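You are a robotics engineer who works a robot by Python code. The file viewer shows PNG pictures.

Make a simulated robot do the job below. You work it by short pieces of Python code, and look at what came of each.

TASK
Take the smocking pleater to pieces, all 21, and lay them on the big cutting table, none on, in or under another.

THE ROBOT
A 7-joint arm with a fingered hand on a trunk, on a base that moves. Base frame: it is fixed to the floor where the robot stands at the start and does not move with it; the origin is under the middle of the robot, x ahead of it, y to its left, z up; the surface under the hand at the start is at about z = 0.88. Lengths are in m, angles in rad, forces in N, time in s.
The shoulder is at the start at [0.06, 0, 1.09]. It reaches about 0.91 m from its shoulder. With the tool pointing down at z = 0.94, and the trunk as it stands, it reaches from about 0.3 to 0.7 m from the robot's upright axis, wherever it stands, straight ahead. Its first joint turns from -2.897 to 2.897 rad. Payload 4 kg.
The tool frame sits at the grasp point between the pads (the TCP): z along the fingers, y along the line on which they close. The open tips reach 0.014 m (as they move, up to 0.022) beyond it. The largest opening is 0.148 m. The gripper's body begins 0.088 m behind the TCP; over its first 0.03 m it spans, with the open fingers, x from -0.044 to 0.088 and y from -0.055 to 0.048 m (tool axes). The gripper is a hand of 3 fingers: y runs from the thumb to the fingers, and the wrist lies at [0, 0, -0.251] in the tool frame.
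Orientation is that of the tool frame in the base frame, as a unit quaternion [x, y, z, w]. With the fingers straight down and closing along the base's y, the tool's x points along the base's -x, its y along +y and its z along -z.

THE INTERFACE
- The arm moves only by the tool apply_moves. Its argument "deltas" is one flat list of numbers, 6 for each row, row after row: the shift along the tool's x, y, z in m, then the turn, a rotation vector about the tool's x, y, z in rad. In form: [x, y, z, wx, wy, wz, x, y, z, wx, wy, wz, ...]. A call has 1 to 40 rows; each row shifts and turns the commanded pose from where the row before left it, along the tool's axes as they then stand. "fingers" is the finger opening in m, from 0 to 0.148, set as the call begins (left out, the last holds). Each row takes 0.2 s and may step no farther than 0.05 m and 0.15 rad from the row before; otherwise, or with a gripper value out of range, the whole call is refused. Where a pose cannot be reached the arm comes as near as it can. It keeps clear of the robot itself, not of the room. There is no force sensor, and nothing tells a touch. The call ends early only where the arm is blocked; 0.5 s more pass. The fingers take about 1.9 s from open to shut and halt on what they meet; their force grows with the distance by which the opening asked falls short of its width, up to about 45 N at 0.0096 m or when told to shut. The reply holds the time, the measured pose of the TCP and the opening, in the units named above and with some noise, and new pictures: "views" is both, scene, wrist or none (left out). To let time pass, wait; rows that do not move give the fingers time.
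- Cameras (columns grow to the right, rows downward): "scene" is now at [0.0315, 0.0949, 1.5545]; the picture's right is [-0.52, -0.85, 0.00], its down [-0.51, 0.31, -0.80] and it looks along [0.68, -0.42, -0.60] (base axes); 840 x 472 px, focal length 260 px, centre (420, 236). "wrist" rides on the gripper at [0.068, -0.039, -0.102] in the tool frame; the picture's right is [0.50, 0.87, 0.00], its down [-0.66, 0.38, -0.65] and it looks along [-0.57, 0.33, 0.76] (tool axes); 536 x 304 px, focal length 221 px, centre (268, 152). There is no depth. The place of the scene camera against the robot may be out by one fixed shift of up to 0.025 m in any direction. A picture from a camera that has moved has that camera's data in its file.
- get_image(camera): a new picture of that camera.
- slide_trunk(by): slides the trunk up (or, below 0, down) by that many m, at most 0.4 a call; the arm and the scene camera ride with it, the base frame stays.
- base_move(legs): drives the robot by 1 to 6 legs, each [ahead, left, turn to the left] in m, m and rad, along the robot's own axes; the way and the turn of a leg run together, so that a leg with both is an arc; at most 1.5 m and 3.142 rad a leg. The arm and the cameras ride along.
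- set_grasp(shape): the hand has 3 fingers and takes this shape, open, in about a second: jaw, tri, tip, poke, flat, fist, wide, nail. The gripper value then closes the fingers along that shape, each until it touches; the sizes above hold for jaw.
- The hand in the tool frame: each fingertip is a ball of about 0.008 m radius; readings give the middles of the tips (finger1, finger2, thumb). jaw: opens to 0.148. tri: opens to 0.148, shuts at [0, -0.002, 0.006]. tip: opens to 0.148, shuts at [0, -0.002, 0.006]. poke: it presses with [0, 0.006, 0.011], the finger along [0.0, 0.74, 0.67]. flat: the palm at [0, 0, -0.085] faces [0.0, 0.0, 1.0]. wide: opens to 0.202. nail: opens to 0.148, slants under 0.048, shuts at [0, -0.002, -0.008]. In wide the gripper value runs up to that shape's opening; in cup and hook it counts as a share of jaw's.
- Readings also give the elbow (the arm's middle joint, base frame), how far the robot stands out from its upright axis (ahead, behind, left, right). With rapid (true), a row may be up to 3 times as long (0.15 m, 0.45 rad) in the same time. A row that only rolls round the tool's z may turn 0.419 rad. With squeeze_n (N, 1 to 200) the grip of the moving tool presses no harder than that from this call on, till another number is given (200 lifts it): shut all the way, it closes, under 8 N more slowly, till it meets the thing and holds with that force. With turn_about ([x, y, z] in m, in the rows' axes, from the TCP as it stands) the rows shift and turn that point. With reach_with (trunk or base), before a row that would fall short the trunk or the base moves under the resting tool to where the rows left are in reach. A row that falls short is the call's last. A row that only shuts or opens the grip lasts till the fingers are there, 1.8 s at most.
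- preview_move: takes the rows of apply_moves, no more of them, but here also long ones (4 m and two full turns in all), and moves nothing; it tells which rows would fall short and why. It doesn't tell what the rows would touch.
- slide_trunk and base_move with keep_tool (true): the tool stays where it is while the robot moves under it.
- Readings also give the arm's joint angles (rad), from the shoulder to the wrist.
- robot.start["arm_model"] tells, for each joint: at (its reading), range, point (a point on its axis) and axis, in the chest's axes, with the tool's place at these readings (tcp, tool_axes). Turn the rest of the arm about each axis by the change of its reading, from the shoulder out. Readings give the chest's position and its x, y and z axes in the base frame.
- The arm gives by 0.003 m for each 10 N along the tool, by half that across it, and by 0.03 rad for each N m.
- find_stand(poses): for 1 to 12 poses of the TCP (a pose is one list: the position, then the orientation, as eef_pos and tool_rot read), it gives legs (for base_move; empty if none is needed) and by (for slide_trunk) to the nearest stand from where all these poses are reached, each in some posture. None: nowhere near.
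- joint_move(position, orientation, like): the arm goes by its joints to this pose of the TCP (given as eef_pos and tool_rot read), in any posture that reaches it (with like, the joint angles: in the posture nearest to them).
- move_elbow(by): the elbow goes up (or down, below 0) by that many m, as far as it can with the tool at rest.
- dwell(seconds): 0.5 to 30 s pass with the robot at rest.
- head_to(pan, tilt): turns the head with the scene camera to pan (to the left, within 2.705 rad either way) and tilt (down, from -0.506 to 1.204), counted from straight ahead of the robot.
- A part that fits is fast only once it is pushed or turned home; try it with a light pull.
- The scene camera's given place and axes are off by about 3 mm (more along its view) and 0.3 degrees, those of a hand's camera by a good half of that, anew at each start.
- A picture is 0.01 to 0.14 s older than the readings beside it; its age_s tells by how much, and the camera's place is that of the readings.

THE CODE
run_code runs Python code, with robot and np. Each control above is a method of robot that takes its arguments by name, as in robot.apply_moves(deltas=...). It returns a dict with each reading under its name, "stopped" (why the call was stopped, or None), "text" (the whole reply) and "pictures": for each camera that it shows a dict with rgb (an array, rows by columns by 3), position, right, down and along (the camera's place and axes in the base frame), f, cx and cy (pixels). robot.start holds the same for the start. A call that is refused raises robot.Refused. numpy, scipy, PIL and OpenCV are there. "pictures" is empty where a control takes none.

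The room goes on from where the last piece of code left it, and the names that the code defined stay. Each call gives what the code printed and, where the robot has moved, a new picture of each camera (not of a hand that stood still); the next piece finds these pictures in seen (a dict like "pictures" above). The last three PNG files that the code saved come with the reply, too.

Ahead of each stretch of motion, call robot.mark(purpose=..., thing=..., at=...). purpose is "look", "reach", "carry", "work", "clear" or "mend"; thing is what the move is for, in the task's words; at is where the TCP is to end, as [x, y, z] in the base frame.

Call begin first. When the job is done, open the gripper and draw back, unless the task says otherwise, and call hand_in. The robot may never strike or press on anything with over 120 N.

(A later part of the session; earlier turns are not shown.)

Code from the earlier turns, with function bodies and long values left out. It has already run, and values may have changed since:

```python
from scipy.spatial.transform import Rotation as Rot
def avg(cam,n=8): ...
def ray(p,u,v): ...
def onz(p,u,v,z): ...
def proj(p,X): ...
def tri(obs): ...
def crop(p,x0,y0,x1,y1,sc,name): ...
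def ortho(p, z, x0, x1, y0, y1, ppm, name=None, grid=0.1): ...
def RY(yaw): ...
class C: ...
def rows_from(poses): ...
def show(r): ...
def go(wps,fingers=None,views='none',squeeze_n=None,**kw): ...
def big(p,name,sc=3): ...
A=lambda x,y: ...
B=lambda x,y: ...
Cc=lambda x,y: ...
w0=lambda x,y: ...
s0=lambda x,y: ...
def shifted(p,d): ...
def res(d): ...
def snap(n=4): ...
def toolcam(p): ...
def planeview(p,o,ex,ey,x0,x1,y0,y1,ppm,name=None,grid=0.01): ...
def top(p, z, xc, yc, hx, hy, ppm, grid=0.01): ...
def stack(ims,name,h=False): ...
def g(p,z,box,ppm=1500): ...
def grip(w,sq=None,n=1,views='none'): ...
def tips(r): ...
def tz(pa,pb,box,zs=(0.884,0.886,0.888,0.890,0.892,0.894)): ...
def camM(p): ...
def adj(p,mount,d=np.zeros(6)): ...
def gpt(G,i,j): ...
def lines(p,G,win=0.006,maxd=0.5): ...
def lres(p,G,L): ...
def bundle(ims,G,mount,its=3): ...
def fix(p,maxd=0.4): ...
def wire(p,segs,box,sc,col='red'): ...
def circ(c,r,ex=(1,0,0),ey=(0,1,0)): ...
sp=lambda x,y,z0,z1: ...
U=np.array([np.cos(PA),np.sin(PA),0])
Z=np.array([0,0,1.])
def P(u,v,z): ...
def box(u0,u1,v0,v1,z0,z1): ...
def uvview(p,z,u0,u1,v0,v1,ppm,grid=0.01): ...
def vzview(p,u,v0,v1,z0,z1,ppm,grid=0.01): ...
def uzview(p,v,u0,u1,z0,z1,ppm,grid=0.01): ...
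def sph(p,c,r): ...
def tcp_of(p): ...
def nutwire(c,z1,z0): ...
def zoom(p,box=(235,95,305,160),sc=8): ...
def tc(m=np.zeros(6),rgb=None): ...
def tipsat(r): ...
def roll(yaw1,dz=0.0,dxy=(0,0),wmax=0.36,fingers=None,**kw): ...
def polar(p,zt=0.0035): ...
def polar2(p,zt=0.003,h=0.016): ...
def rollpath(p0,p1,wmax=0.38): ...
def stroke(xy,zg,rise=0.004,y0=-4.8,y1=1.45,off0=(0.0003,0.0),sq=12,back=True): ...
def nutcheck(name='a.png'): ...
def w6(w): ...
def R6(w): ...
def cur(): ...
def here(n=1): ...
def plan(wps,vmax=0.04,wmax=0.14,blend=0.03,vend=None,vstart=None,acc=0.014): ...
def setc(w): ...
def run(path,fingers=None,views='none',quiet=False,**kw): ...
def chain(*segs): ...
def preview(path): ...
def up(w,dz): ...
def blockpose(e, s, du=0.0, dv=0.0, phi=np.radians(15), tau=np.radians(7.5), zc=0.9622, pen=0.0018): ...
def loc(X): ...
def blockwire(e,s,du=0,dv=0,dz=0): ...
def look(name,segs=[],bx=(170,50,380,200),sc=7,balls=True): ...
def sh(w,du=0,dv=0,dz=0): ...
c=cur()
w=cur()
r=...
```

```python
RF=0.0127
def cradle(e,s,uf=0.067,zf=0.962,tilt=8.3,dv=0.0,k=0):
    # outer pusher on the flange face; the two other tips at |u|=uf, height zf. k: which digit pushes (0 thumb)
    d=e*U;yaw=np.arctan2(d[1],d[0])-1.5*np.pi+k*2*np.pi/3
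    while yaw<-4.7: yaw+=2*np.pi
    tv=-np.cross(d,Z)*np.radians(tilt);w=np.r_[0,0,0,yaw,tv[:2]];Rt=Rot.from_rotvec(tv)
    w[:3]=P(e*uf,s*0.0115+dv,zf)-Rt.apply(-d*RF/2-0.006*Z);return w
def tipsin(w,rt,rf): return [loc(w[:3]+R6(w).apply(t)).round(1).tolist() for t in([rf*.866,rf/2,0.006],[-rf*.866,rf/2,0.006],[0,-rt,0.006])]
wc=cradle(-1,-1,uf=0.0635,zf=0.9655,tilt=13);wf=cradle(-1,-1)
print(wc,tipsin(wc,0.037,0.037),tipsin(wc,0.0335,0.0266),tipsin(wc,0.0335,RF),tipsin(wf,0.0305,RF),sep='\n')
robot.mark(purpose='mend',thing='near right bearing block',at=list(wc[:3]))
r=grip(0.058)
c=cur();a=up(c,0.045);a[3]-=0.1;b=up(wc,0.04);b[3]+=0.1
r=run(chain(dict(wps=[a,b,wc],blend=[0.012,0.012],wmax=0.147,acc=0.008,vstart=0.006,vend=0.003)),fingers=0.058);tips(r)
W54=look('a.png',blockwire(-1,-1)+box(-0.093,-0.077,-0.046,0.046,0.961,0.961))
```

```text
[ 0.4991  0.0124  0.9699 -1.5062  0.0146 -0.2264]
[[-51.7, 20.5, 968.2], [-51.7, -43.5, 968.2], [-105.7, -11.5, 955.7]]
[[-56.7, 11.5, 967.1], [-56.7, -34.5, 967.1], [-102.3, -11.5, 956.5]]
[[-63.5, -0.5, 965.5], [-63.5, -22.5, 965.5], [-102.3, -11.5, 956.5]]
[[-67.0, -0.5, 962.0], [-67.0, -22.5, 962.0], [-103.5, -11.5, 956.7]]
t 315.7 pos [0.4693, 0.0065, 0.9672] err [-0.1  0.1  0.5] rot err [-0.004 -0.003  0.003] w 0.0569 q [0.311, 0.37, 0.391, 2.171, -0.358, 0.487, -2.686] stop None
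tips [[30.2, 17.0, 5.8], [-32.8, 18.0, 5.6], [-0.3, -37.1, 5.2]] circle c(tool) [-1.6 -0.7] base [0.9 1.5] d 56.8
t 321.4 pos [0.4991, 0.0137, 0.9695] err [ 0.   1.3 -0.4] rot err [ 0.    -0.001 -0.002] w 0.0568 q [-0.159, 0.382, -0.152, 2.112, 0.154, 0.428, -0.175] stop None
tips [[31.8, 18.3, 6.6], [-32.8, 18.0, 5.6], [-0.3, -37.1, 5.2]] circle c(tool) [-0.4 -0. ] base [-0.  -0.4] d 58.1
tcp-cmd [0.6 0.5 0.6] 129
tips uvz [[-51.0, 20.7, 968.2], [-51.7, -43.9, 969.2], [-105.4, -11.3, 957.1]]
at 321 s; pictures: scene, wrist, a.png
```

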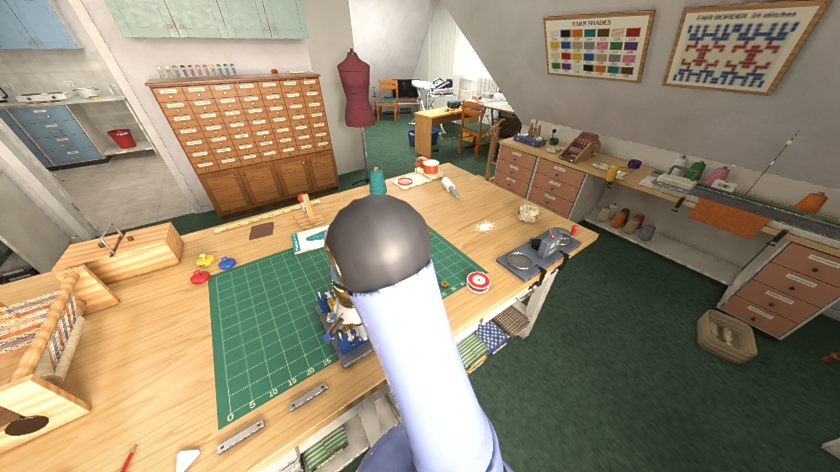

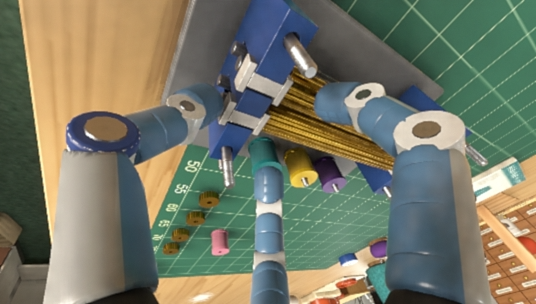

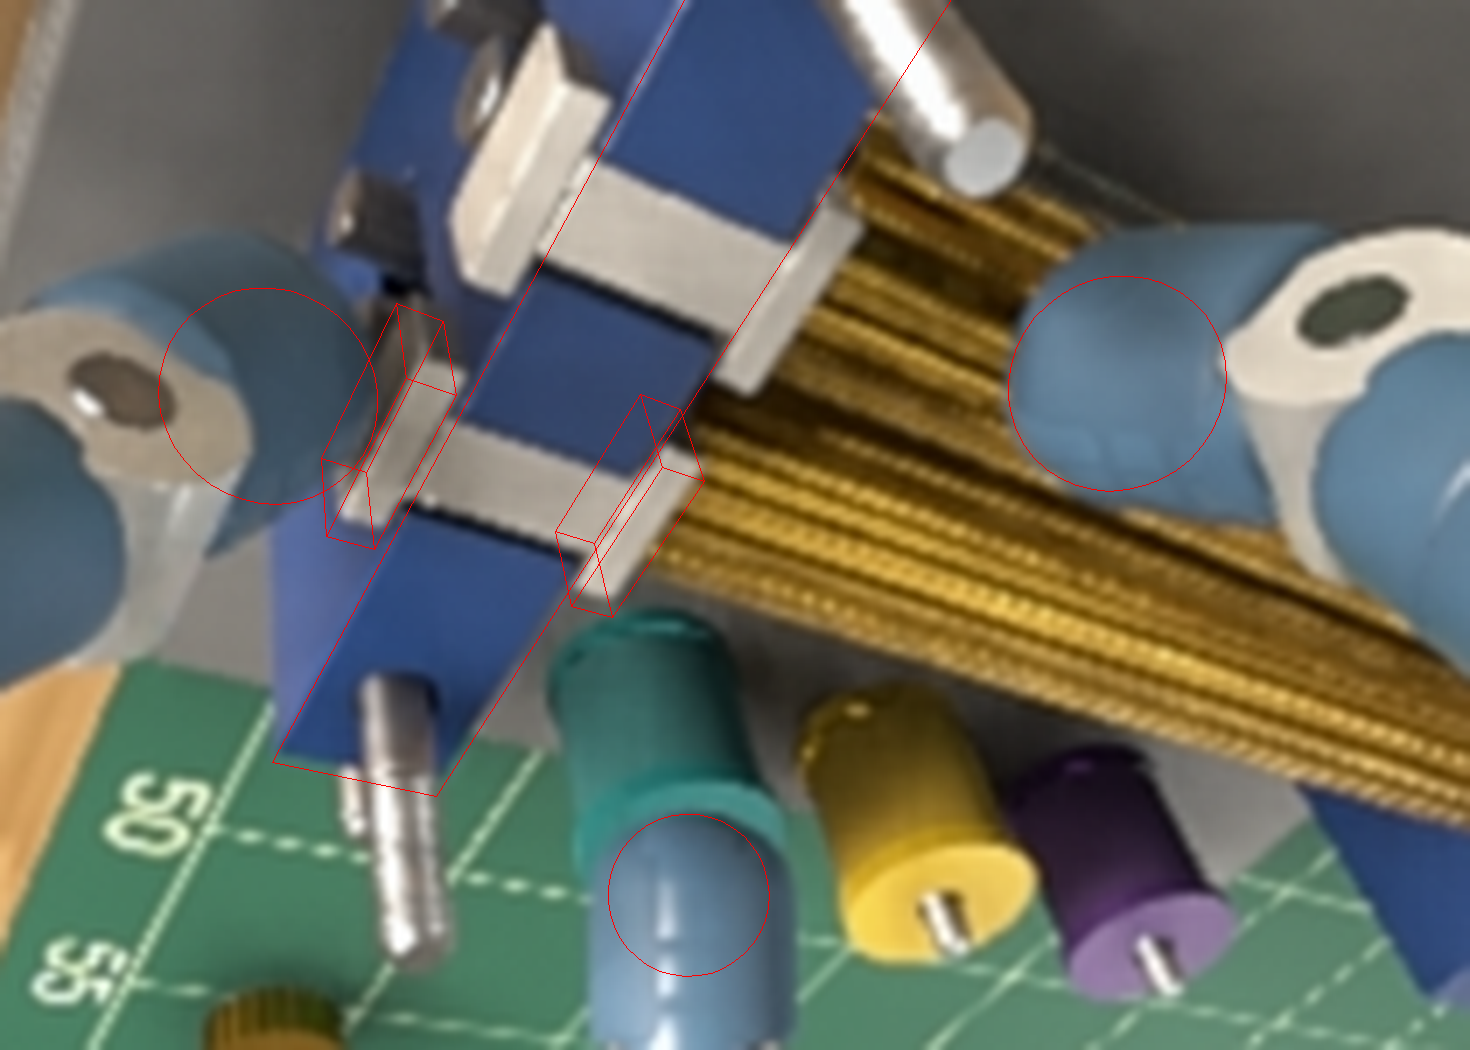

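```python
C.p=C.p+np.array([0.0003,0.0007,0.0002])
r=run([wc,wc,wc],fingers=0.0094,squeeze_n=5);tips(r)
if abs(r['fingertips'][0][0])>0.0135: r=grip(0.0094,5,n=2)
W55=look('a.png',blockwire(-1,-1))
stack([uvview(p,0.961,-0.11,-0.055,-0.035,0.025,14000,0.005) for p in(W54,W55)],'b.png',True)
```

```text
t 326.9 pos [0.496, 0.0112, 0.9696] err [-3.1 -1.2 -0.3] rot err [-0.002  0.003  0.001] w 0.0339 q [-0.154, 0.379, -0.15, 2.119, 0.155, 0.429, -0.182] stop None
tips [[11.3, 7.0, 3.0], [-11.1, 7.4, 3.4], [0.2, -30.5, 6.1]] circle c(tool) [ -0.2 -10. ] base [-9.7 -0.8] d 25.0
tcp-cmd [-2.7 -0.9  0. ] 125
tips uvz [[-66.3, -1.0, 968.6], [-65.8, -23.4, 968.2], [-102.1, -12.1, 957.2]]
at 330 s; pictures: scene, wrist, a.png, b.png
```

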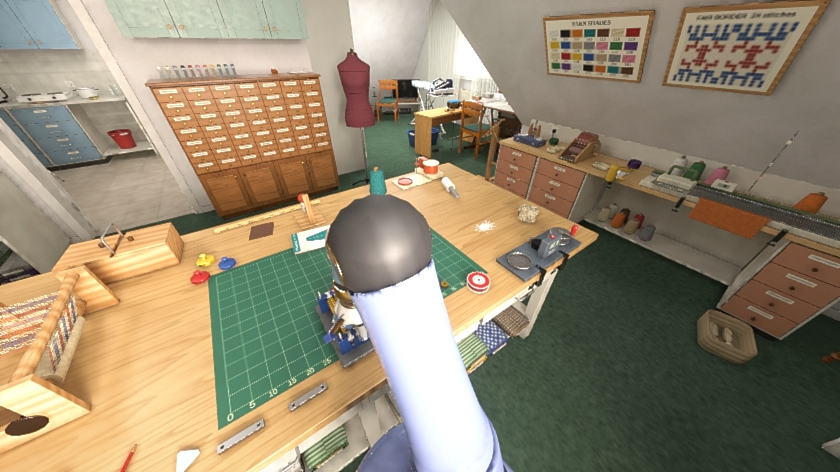

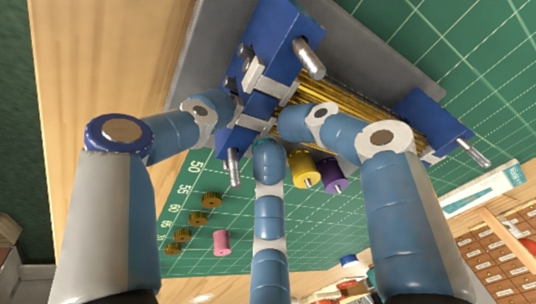

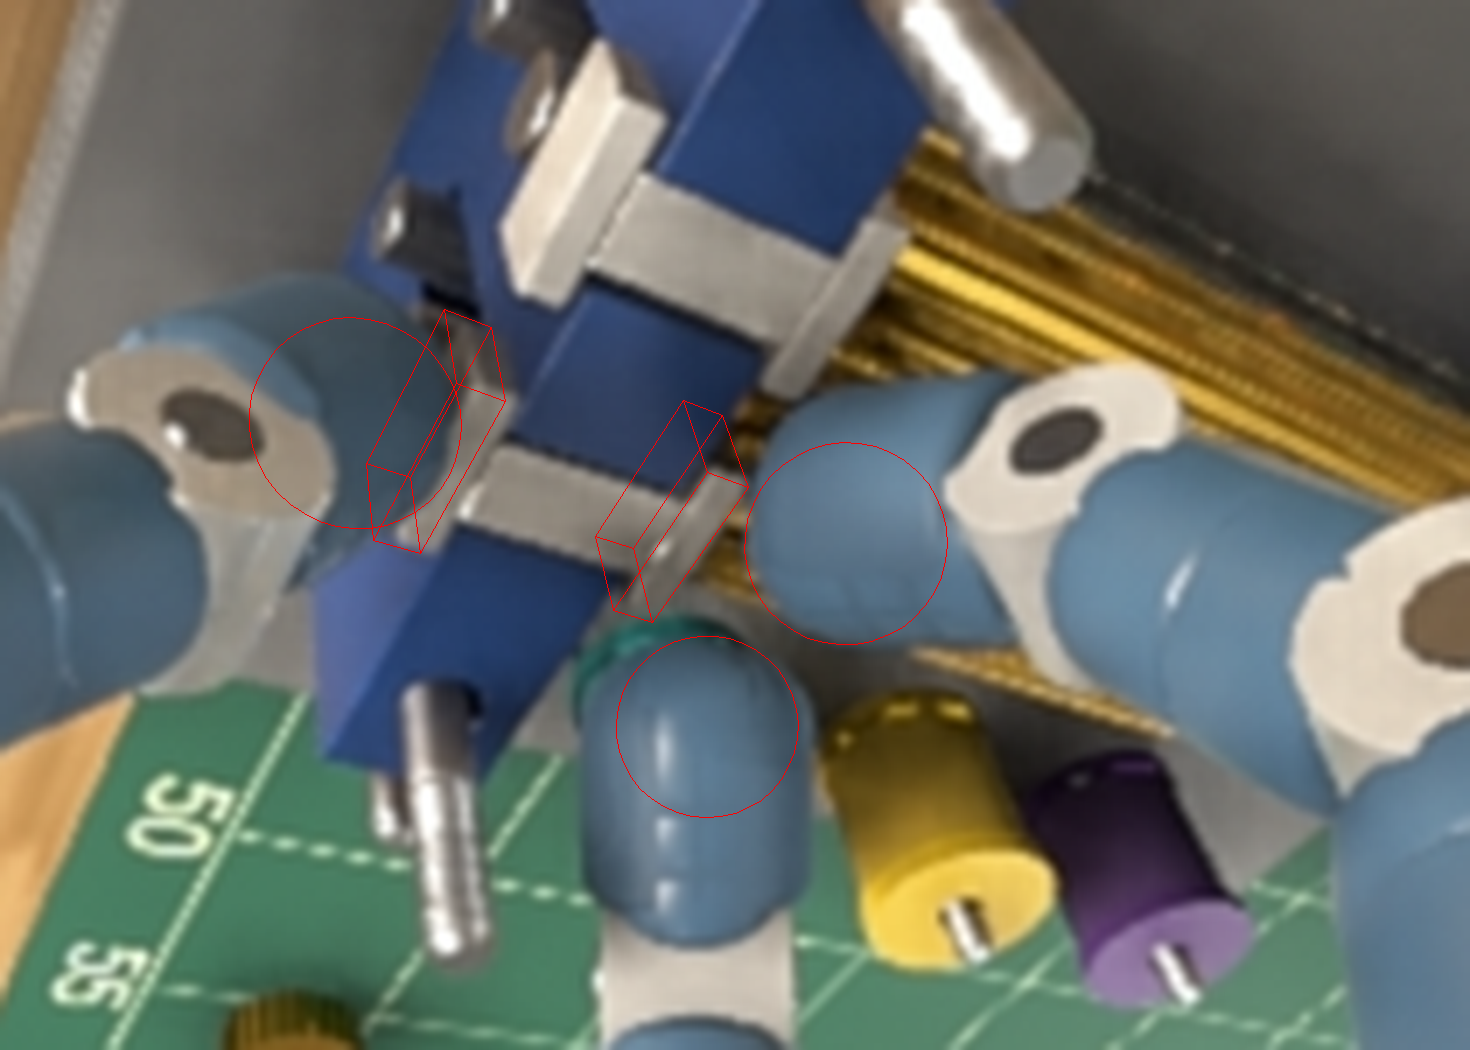

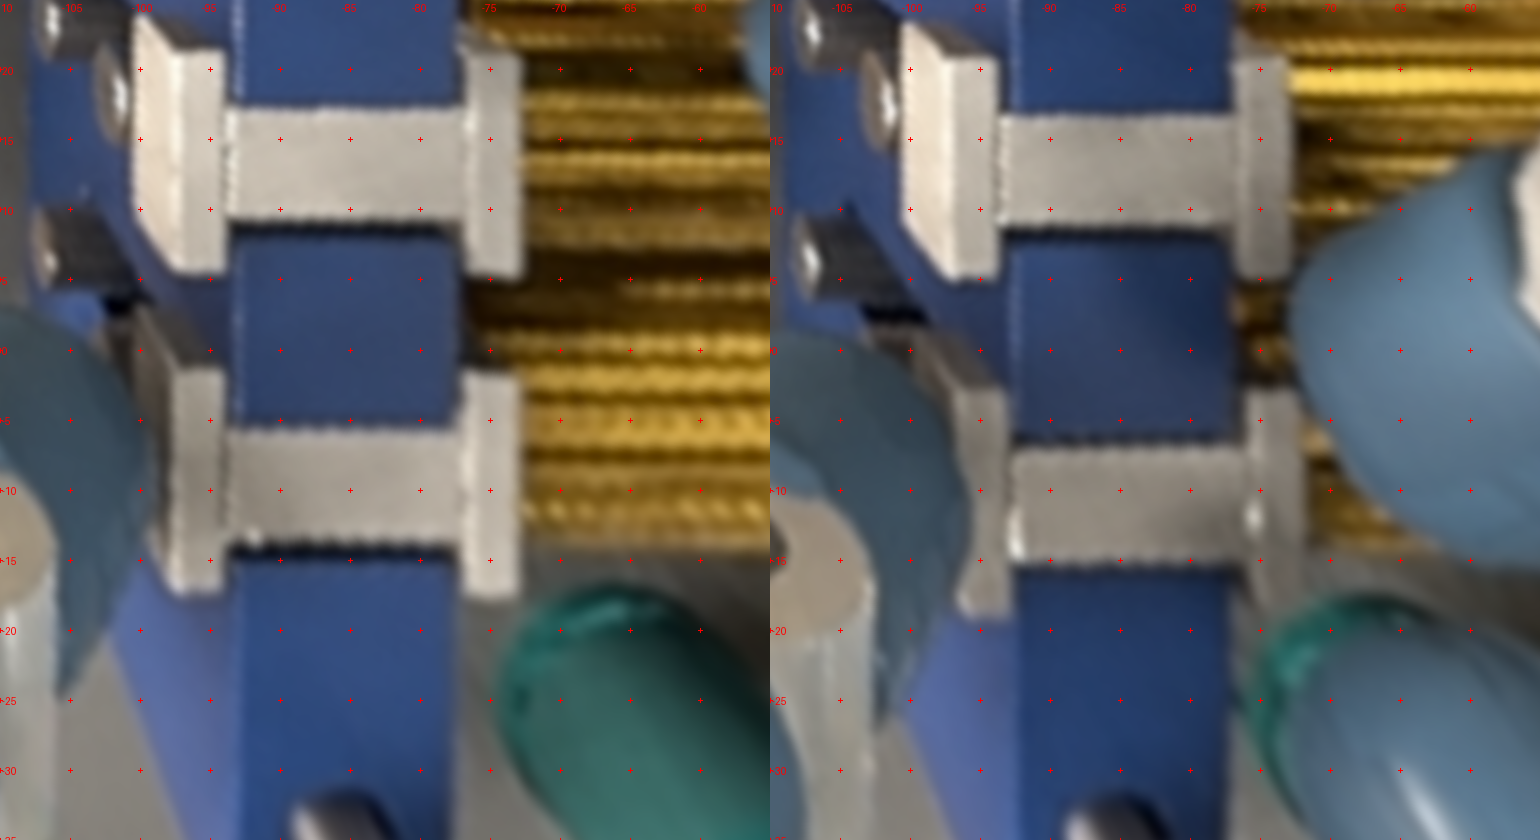

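```python
import inspect
print(C.p,C.yaw,C.t)
print(wc,wf)
p=robot.get_image(camera='wrist')
from PIL import Image
Image.fromarray(p['pictures']['wrist']['rgb']).resize((1608,912),Image.LANCZOS).save('w.png')
print(p['text'][:1500])
```

```text
[0.4991 0.0124 0.9699] -1.5061963267948961 [ 0.0146 -0.2264]
[ 0.4991  0.0124  0.9699 -1.5062  0.0146 -0.2264] [ 0.496   0.0122  0.967  -1.5062  0.0094 -0.1446]
taken
at 332 s; pictures: w.png
```

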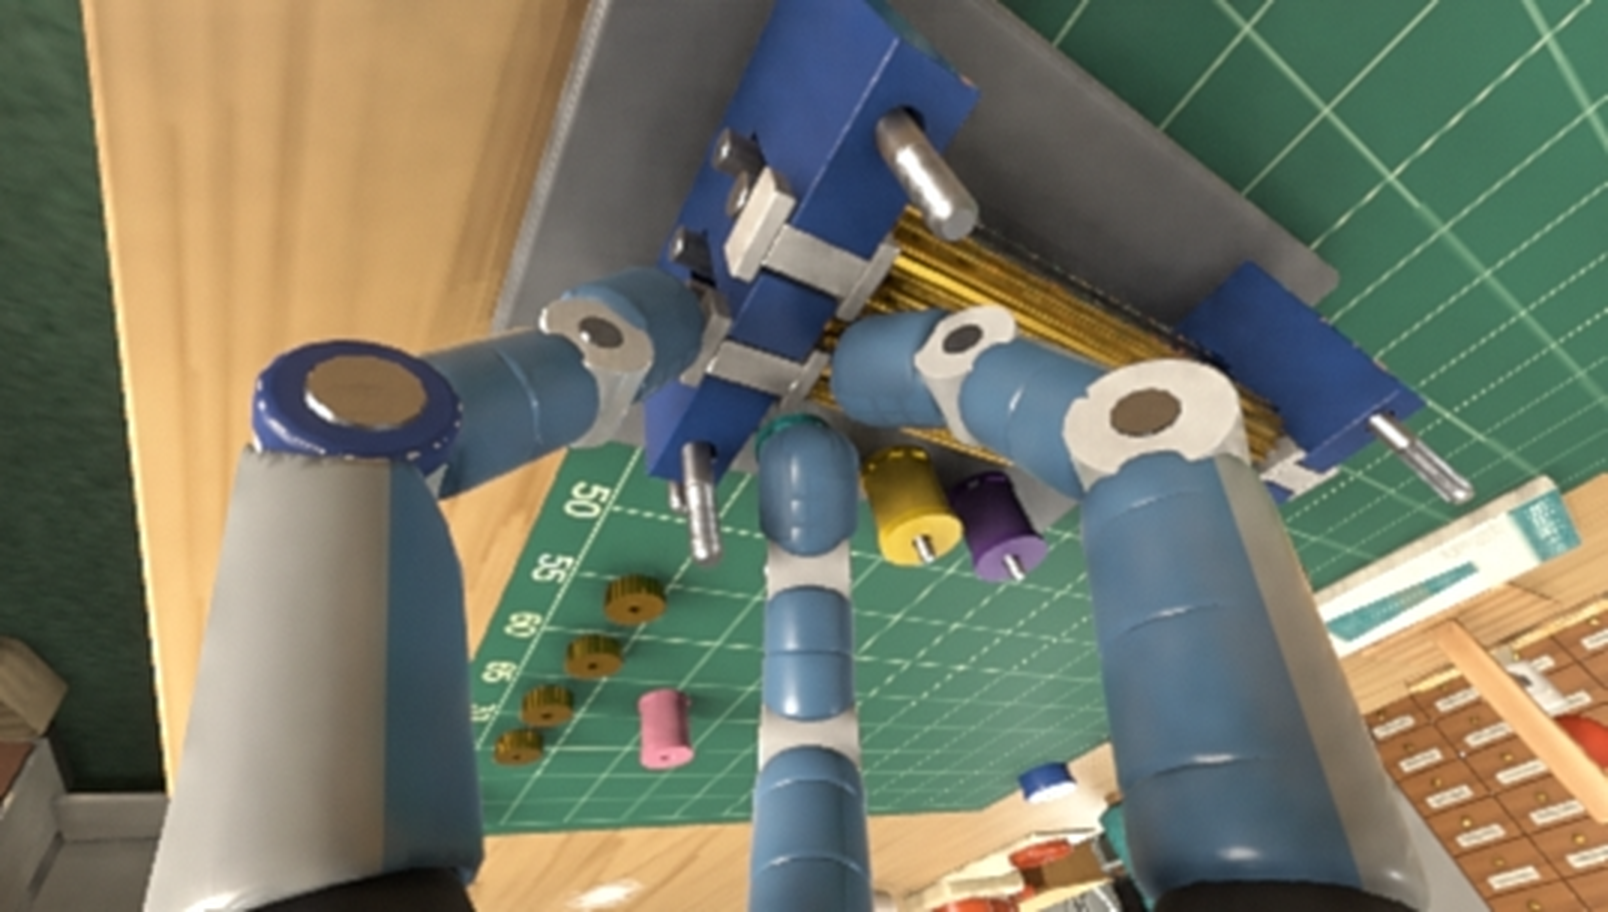

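```python
w1=cradle(-1,-1,uf=0.0635,zf=0.9585,tilt=3,dv=0.0008)
w2=cradle(-1,-1,uf=0.066,zf=0.9585,tilt=3,dv=0.0008)
print(w1,w2,tipsin(w2,0.0305,0.013))
robot.mark(purpose='mend',thing='near right bearing block',at=w2[:3].tolist())
a=cur()
r=run([a+(w1-a)*0.35,a+(w1-a)*0.7,w1,w2])
tips(r)
W56=look('a.png',blockwire(-1,-1,0,0,0))
```

```text
[ 0.4999  0.0133  0.9642 -1.5062  0.0034 -0.0523] [ 0.4974  0.0131  0.9642 -1.5062  0.0034 -0.0523] [[-65.9, 0.6, 958.5], [-65.9, -22.0, 958.5], [-102.8, -10.7, 956.6]]
t 333.5 pos [0.496, 0.0127, 0.9657] err [-1.4 -0.4  1.5] rot err [-0.005 -0.002  0.005] w 0.0331 q [-0.171, 0.471, -0.169, 1.957, 0.122, 0.672, -0.143] stop None
tips [[11.3, 7.0, 3.0], [-11.9, 6.5, 3.2], [0.2, -28.8, 6.0]] circle c(tool) [ 0.  -9.1] base [-9.1 -0.5] d 23.3
tcp-cmd [-0.9 -0.2  1.3] 123
tips uvz [[-66.4, 0.5, 962.8], [-66.8, -22.7, 962.6], [-102.0, -10.8, 957.9]]
at 334 s; pictures: scene, wrist, a.png
```

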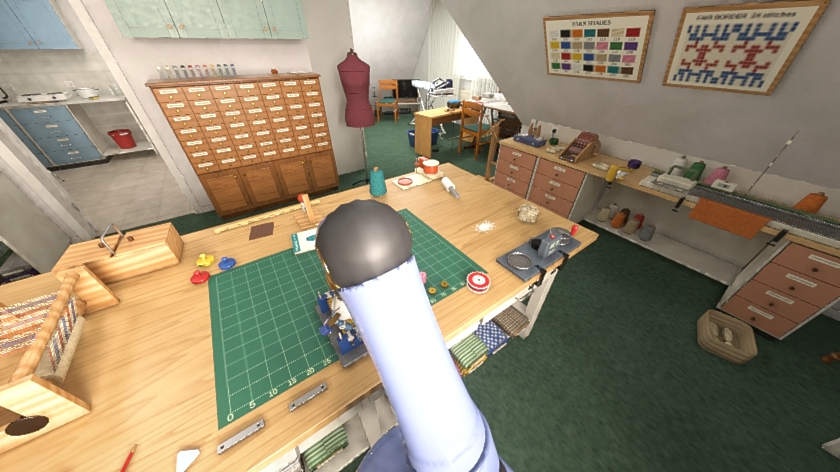

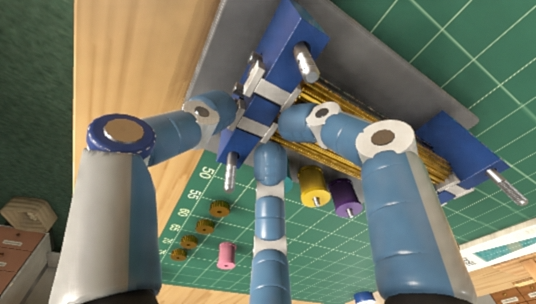

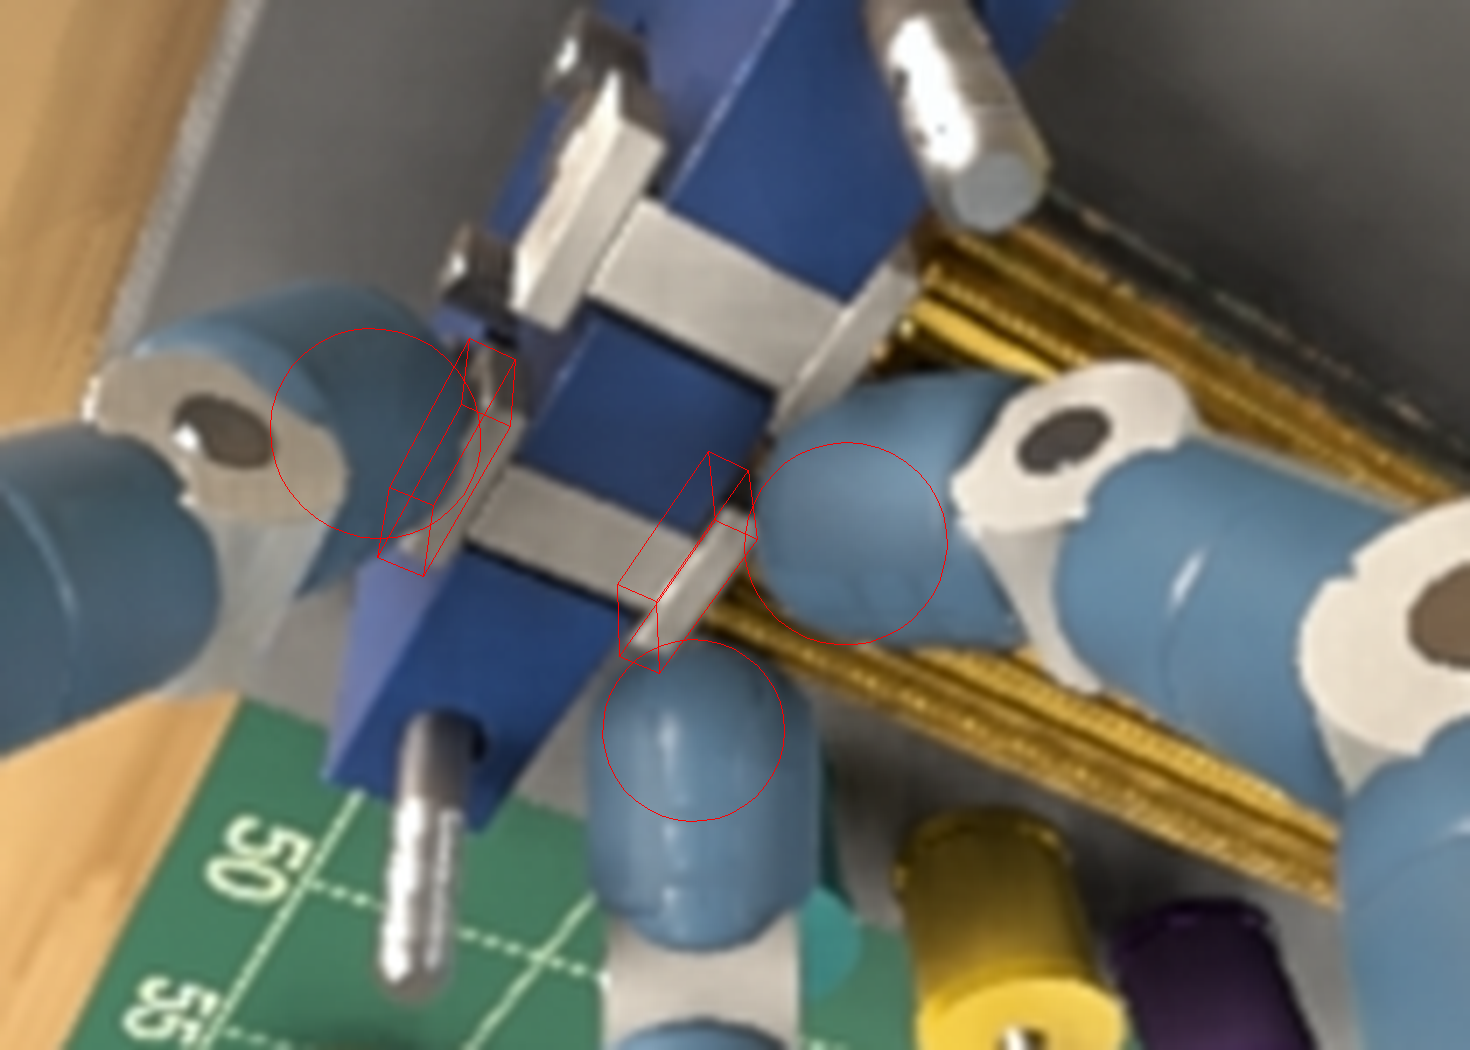

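```python
a=cur()
b=sh(a,-0.0005,0,-0.0015); c=sh(a,-0.0012,-0.0002,0.0015)
r=run([b,c,up(c,0.002),up(c,0.004),up(c,0.006)])
tips(r)
W57=look('a.png',blockwire(-1,-1,0,0,0.005))
```

```text
t 335.0 pos [0.4956, 0.0131, 0.9715] err [-0.6  0.3 -0.2] rot err [-0.002  0.001  0.005] w 0.0292 q [-0.171, 0.456, -0.171, 1.958, 0.119, 0.686, -0.14] stop None
tips [[10.2, 5.9, 3.1], [-10.0, 5.8, 3.4], [0.1, -26.7, 6.1]] circle c(tool) [ 0.2 -8.9] base [-8.8 -0.4] d 19.7
tcp-cmd [-1.4 -0.4  0.1] 125
tips uvz [[-69.2, -1.0, 969.0], [-69.2, -21.2, 968.7], [-101.6, -11.2, 964.3]]
at 338 s; pictures: scene, wrist, a.png
```

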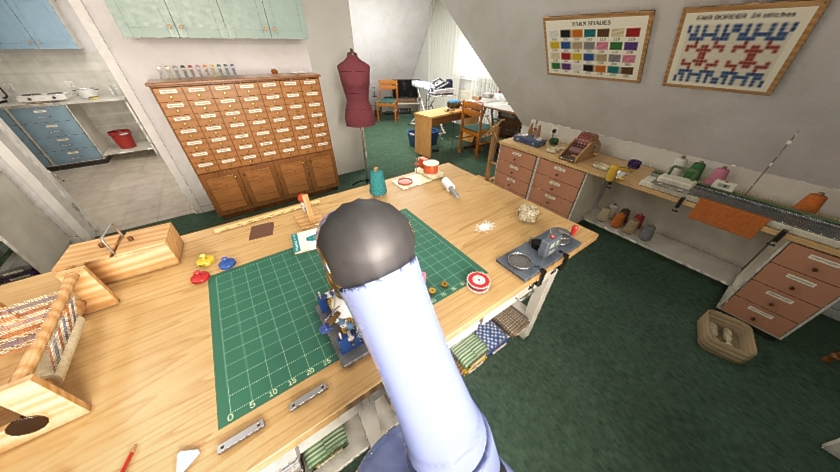

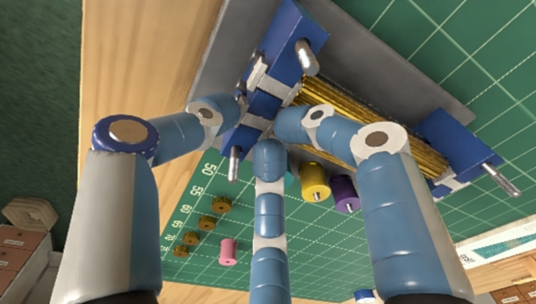

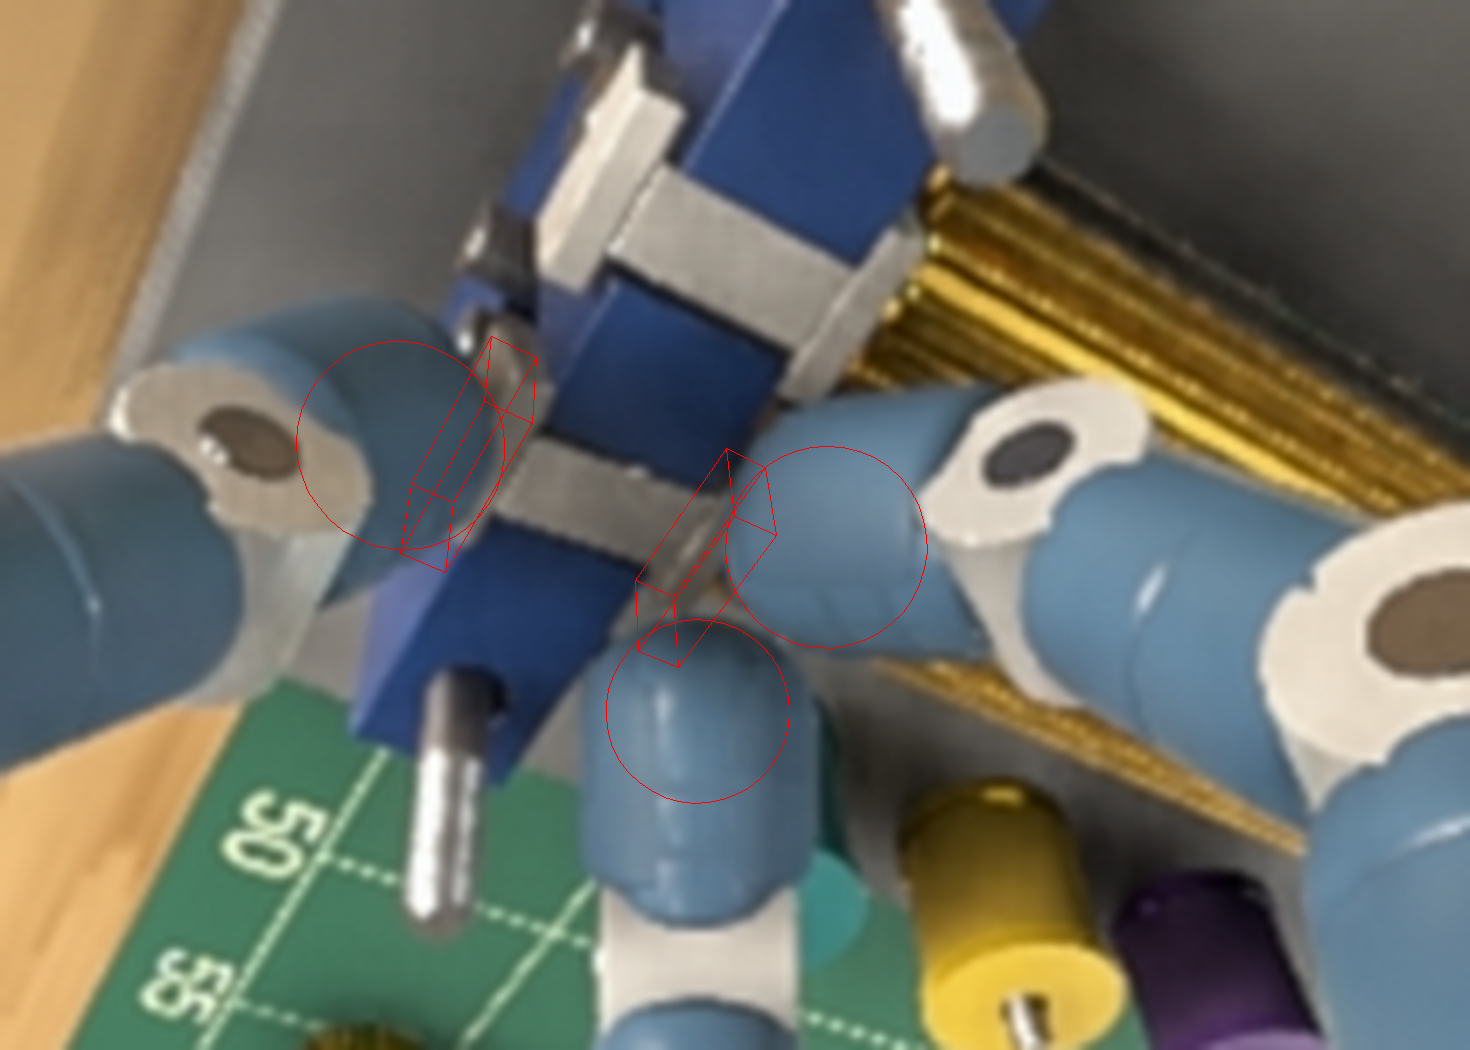

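```python
q=fix(W57)
a=wire(q,[],(215,80,305,160),9)
b=wire(q,blockwire(-1,-1,0,0,0.0)+blockwire(-1,1,0,0,0),(215,80,305,160),9)
im=Image.new('RGB',(a.width*2,a.height));im.paste(a,(0,0));im.paste(b,(a.width,0));im.save('a.png')
print(robot.start['text'][:3000])
```

```text
t: 0.0
eef_pos: [0.3493, -0.214, 1.2262]
tool_rot: [0.0, 1.0, 0.0, 0.0]
width: 0.1479
shape: jaw
fingertips: [[0.0701, 0.041, 0.0055], [-0.071, 0.0407, 0.006], [-0.0003, -0.082, 0.006]]
joint angles: [0.7, 0.005, 0.063, 1.525, 0.0, 1.611, -2.206]
elbow: [0.0917, -0.0191, 1.4254]
trunk travel left (down, up): [-0.525, 0.065]
robot x, y, heading: [-0.0009, 0.0012, -0.007]
stands out: [0.432, 0.285, 0.323, 0.305]
chest position: [0.0011, 0.0003, 1.0899]
chest axes: [[1.0, 0.0, 0.0], [0.0, 1.0, 0.0], [0.0, 0.0, 1.0]]
head pan, tilt: [-0.55, 0.639]
at 338 s; pictures: a.png
```

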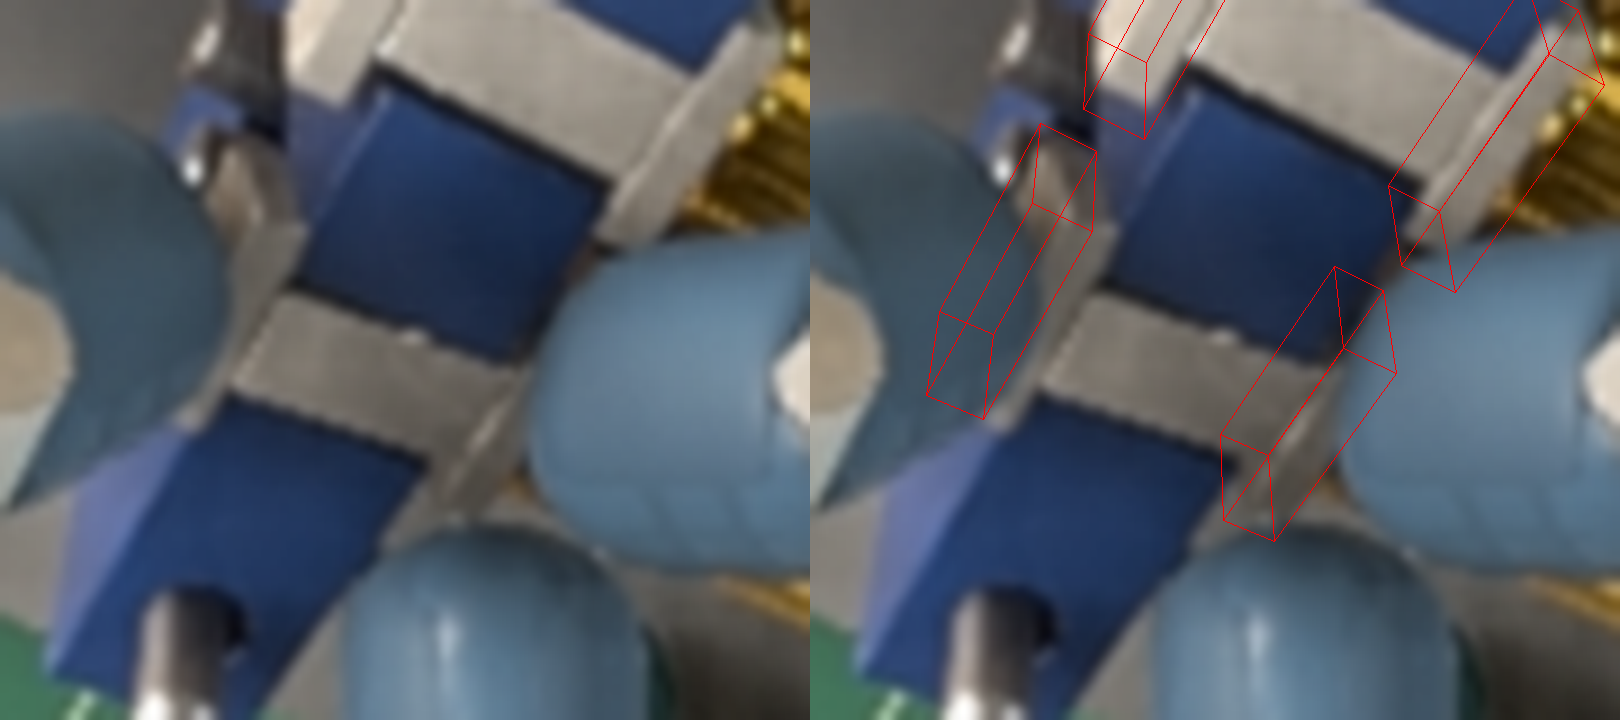

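```python
ims=[uvview(fix(p),0.961,-0.11,-0.06,-0.04,0.03,12000,True) if False else uvview(fix(p),0.961,-0.11,-0.06,-0.04,0.03,12000) for p in (W56,W57)]
im=Image.new('RGB',(ims[0].width*2,ims[0].height));im.paste(ims[0],(0,0));im.paste(ims[1],(ims[0].width,0));im.save('a.png')
print(loc(fix(W56)['position']),loc(fix(W57)['position']),fix(W56)['d'],fix(W57)['d'])
```

```text
[-117.8275   54.8183 1062.0266] [-119.4745   54.6075 1068.3334] [ 0.     -0.0003 -0.0005  0.0013 -0.0017 -0.0005] [ 0.0011 -0.0008 -0.0009  0.0008 -0.0009 -0.0009]
at 338 s; pictures: a.png
```

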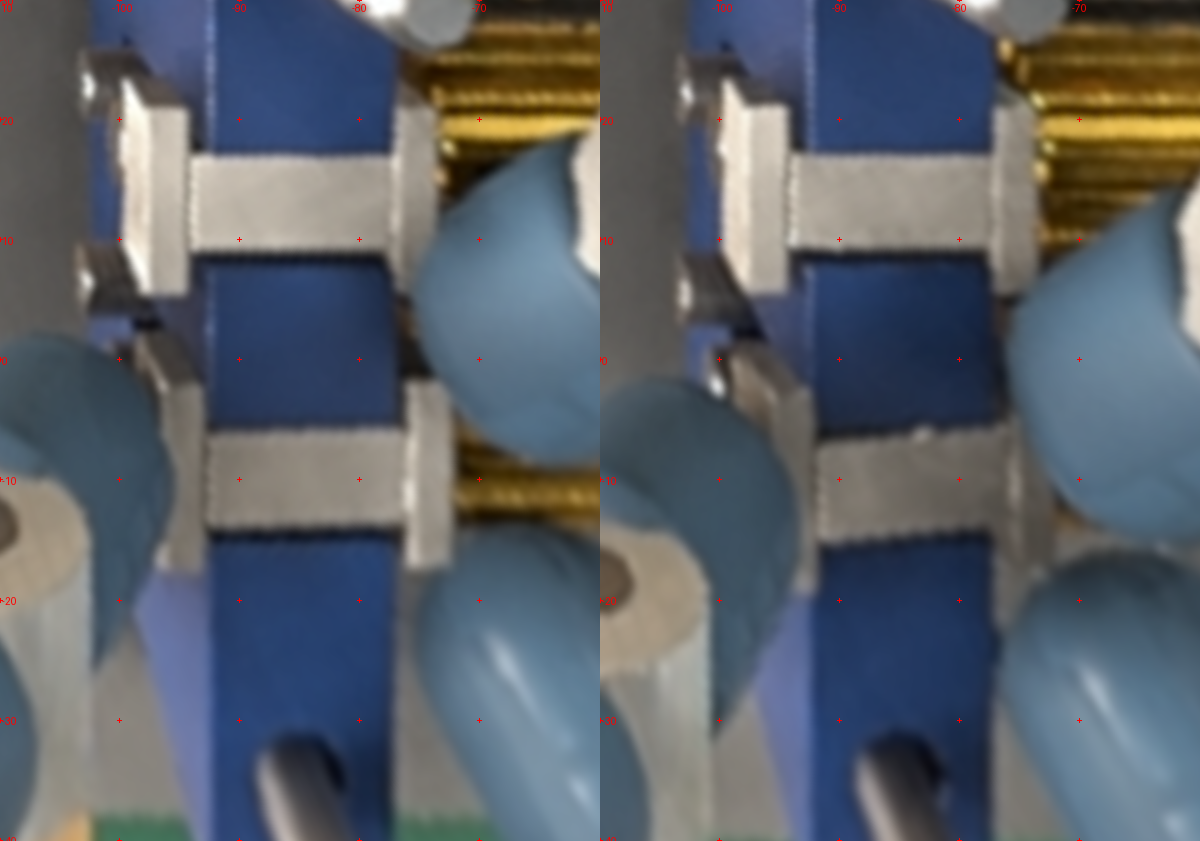

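```python
a=cur()
w=np.r_[P(-0.080,-0.010,1.012),a[3],0,0]
robot.mark(purpose='mend',thing='near right bearing block',at=w[:3].tolist())
run(here(1),fingers=0.05,squeeze_n=5)
run(plan([up(a,0.02),w]))
r=robot.set_grasp(shape='nail');print(r['text']);C.last=r
Wn0=snap(4)
r=grip(0.036,5)
Wn1=snap(4)
im=Image.new('RGB',(1340,1520))
for i,p in enumerate((Wn0,Wn1)): im.paste(Image.fromarray(p['rgb']).resize((1340,760),Image.LANCZOS),(0,760*i))
im.save('a.png')
```

```text
t 339.5 pos [0.4965, 0.0113, 0.9717] err [ 0.3 -1.5  0. ] rot err [-0.002 -0.001  0.005] w 0.0504 q [-0.171, 0.456, -0.171, 1.955, 0.119, 0.688, -0.14] stop None
t 341.0 pos [0.4891, 0.0137, 1.0116] err [-0.9  0.4 -0.4] rot err [-0.001  0.001  0.005] w 0.0506 q [-0.185, 0.396, -0.183, 1.897, 0.091, 0.859, -0.112] stop None
t: 341.9
eef_pos: [0.4893, 0.0138, 1.0111]
tool_rot: [0.682, 0.731, -0.001, 0.0]
width: 0.1379
shape: nail
fingertips: [[0.0704, 0.0403, 0.0068], [-0.0703, 0.0399, 0.0062], [-0.0004, -0.0804, 0.0053]]
joint angles: [-0.185, 0.398, -0.183, 1.897, 0.091, 0.857, -0.112]
elbow: [0.2255, 0.0256, 1.4455]
trunk travel left (down, up): [-0.585, 0.005]
robot x, y, heading: [-0.0009, 0.0012, -0.007]
stands out: [0.546, 0.285, 0.323, 0.261]
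chest position: [0.0008, -0.0005, 1.1499]
chest axes: [[1.0, 0.0, -0.0001], [0.0, 1.0, -0.0001], [0.0001, 0.0001, 1.0]]
head pan, tilt: [-0.55, 0.639]
t 344.9 pos [0.4893, 0.0138, 1.0111] err [-0.7  0.5 -0.9] rot err [-0.001  0.001  0.005] w 0.0361 q [-0.185, 0.398, -0.183, 1.897, 0.091, 0.857, -0.112] stop None
tips [[21.5, 12.7, -8.9], [-22.7, 13.4, -7.1], [-0.5, -26.5, -7.9]] circle c(tool) [-0.8 -0.5] base [-0.5 -0.8] d 35.9
at 345 s; pictures: scene, wrist, a.png
```

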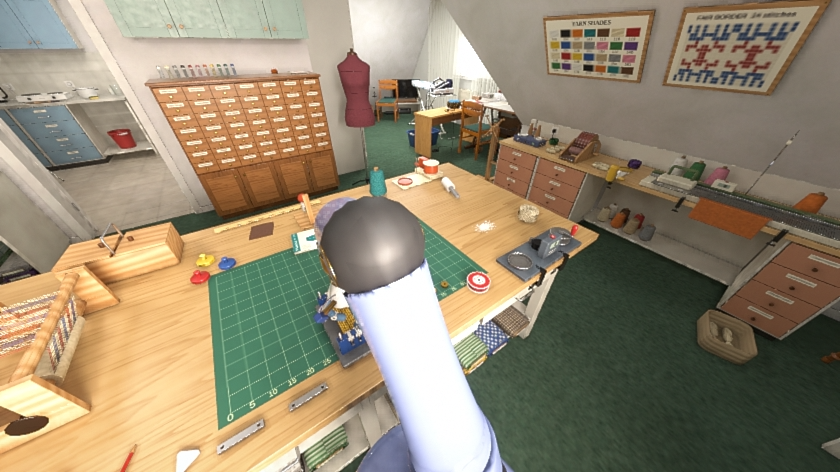

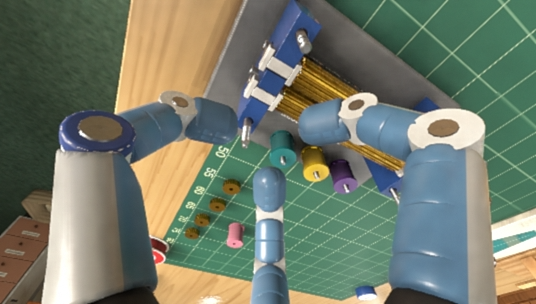

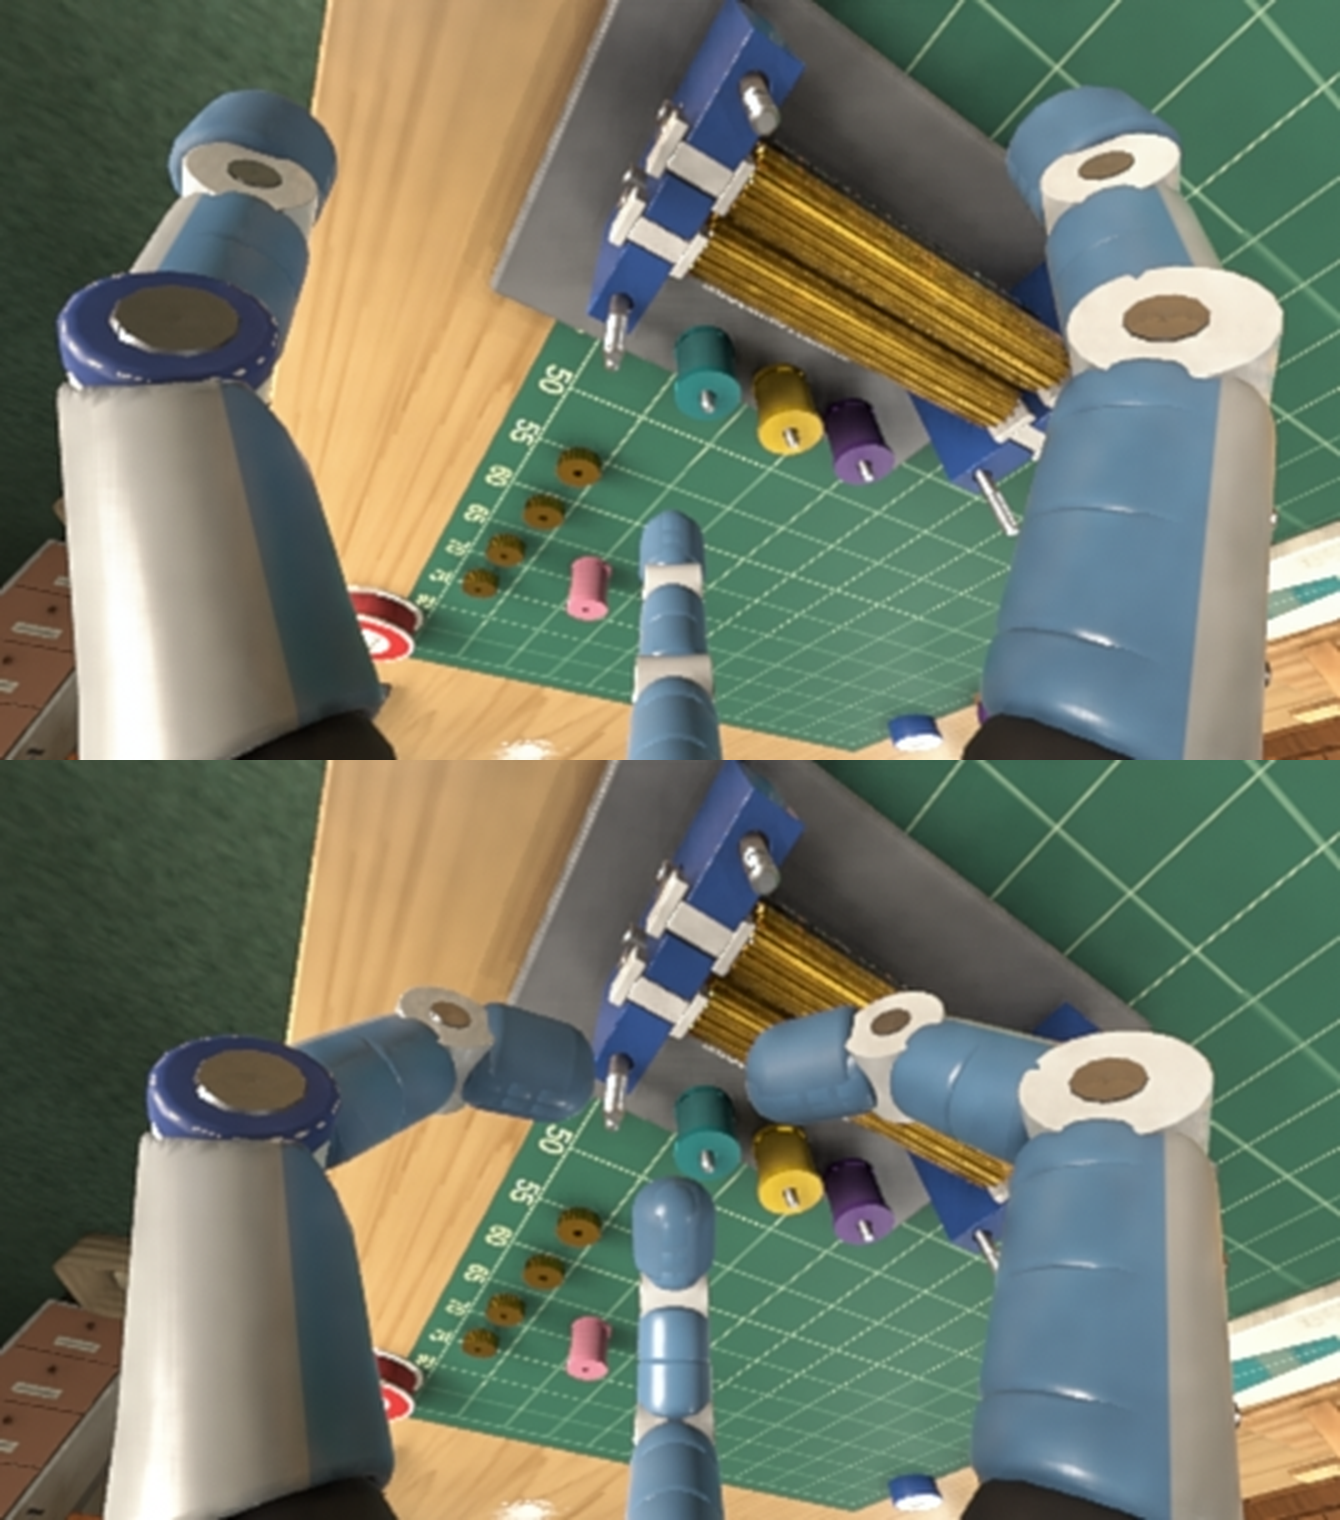

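```python
p=avg('wrist',12);p['cp']=C.p.copy(); p['cR']=C.R; p['mp']=np.array(C.last['eef_pos']); p['mR']=Rot.from_quat(C.last['tool_rot'])
Wn1=p
Image.fromarray(p['rgb'][80:220,150:390]).resize((1680,980),Image.BICUBIC).save('a.png')
print(robot.start.keys())
print(robot.start['arm_model'].keys() if isinstance(robot.start['arm_model'],dict) else type(robot.start['arm_model']))
```

```text
dict_keys(['stopped', 'text', 't', 'eef_pos', 'tool_rot', 'width', 'shape', 'fingertips', 'joint angles', 'elbow', 'trunk travel left (down, up)', 'robot x, y, heading', 'stands out', 'chest position', 'chest axes', 'head pan, tilt', 'pictures', 'arm_model'])
dict_keys(['at', 'range', 'point', 'axis', 'slides', 'tcp', 'tool_axes'])
at 345 s; pictures: a.png
```

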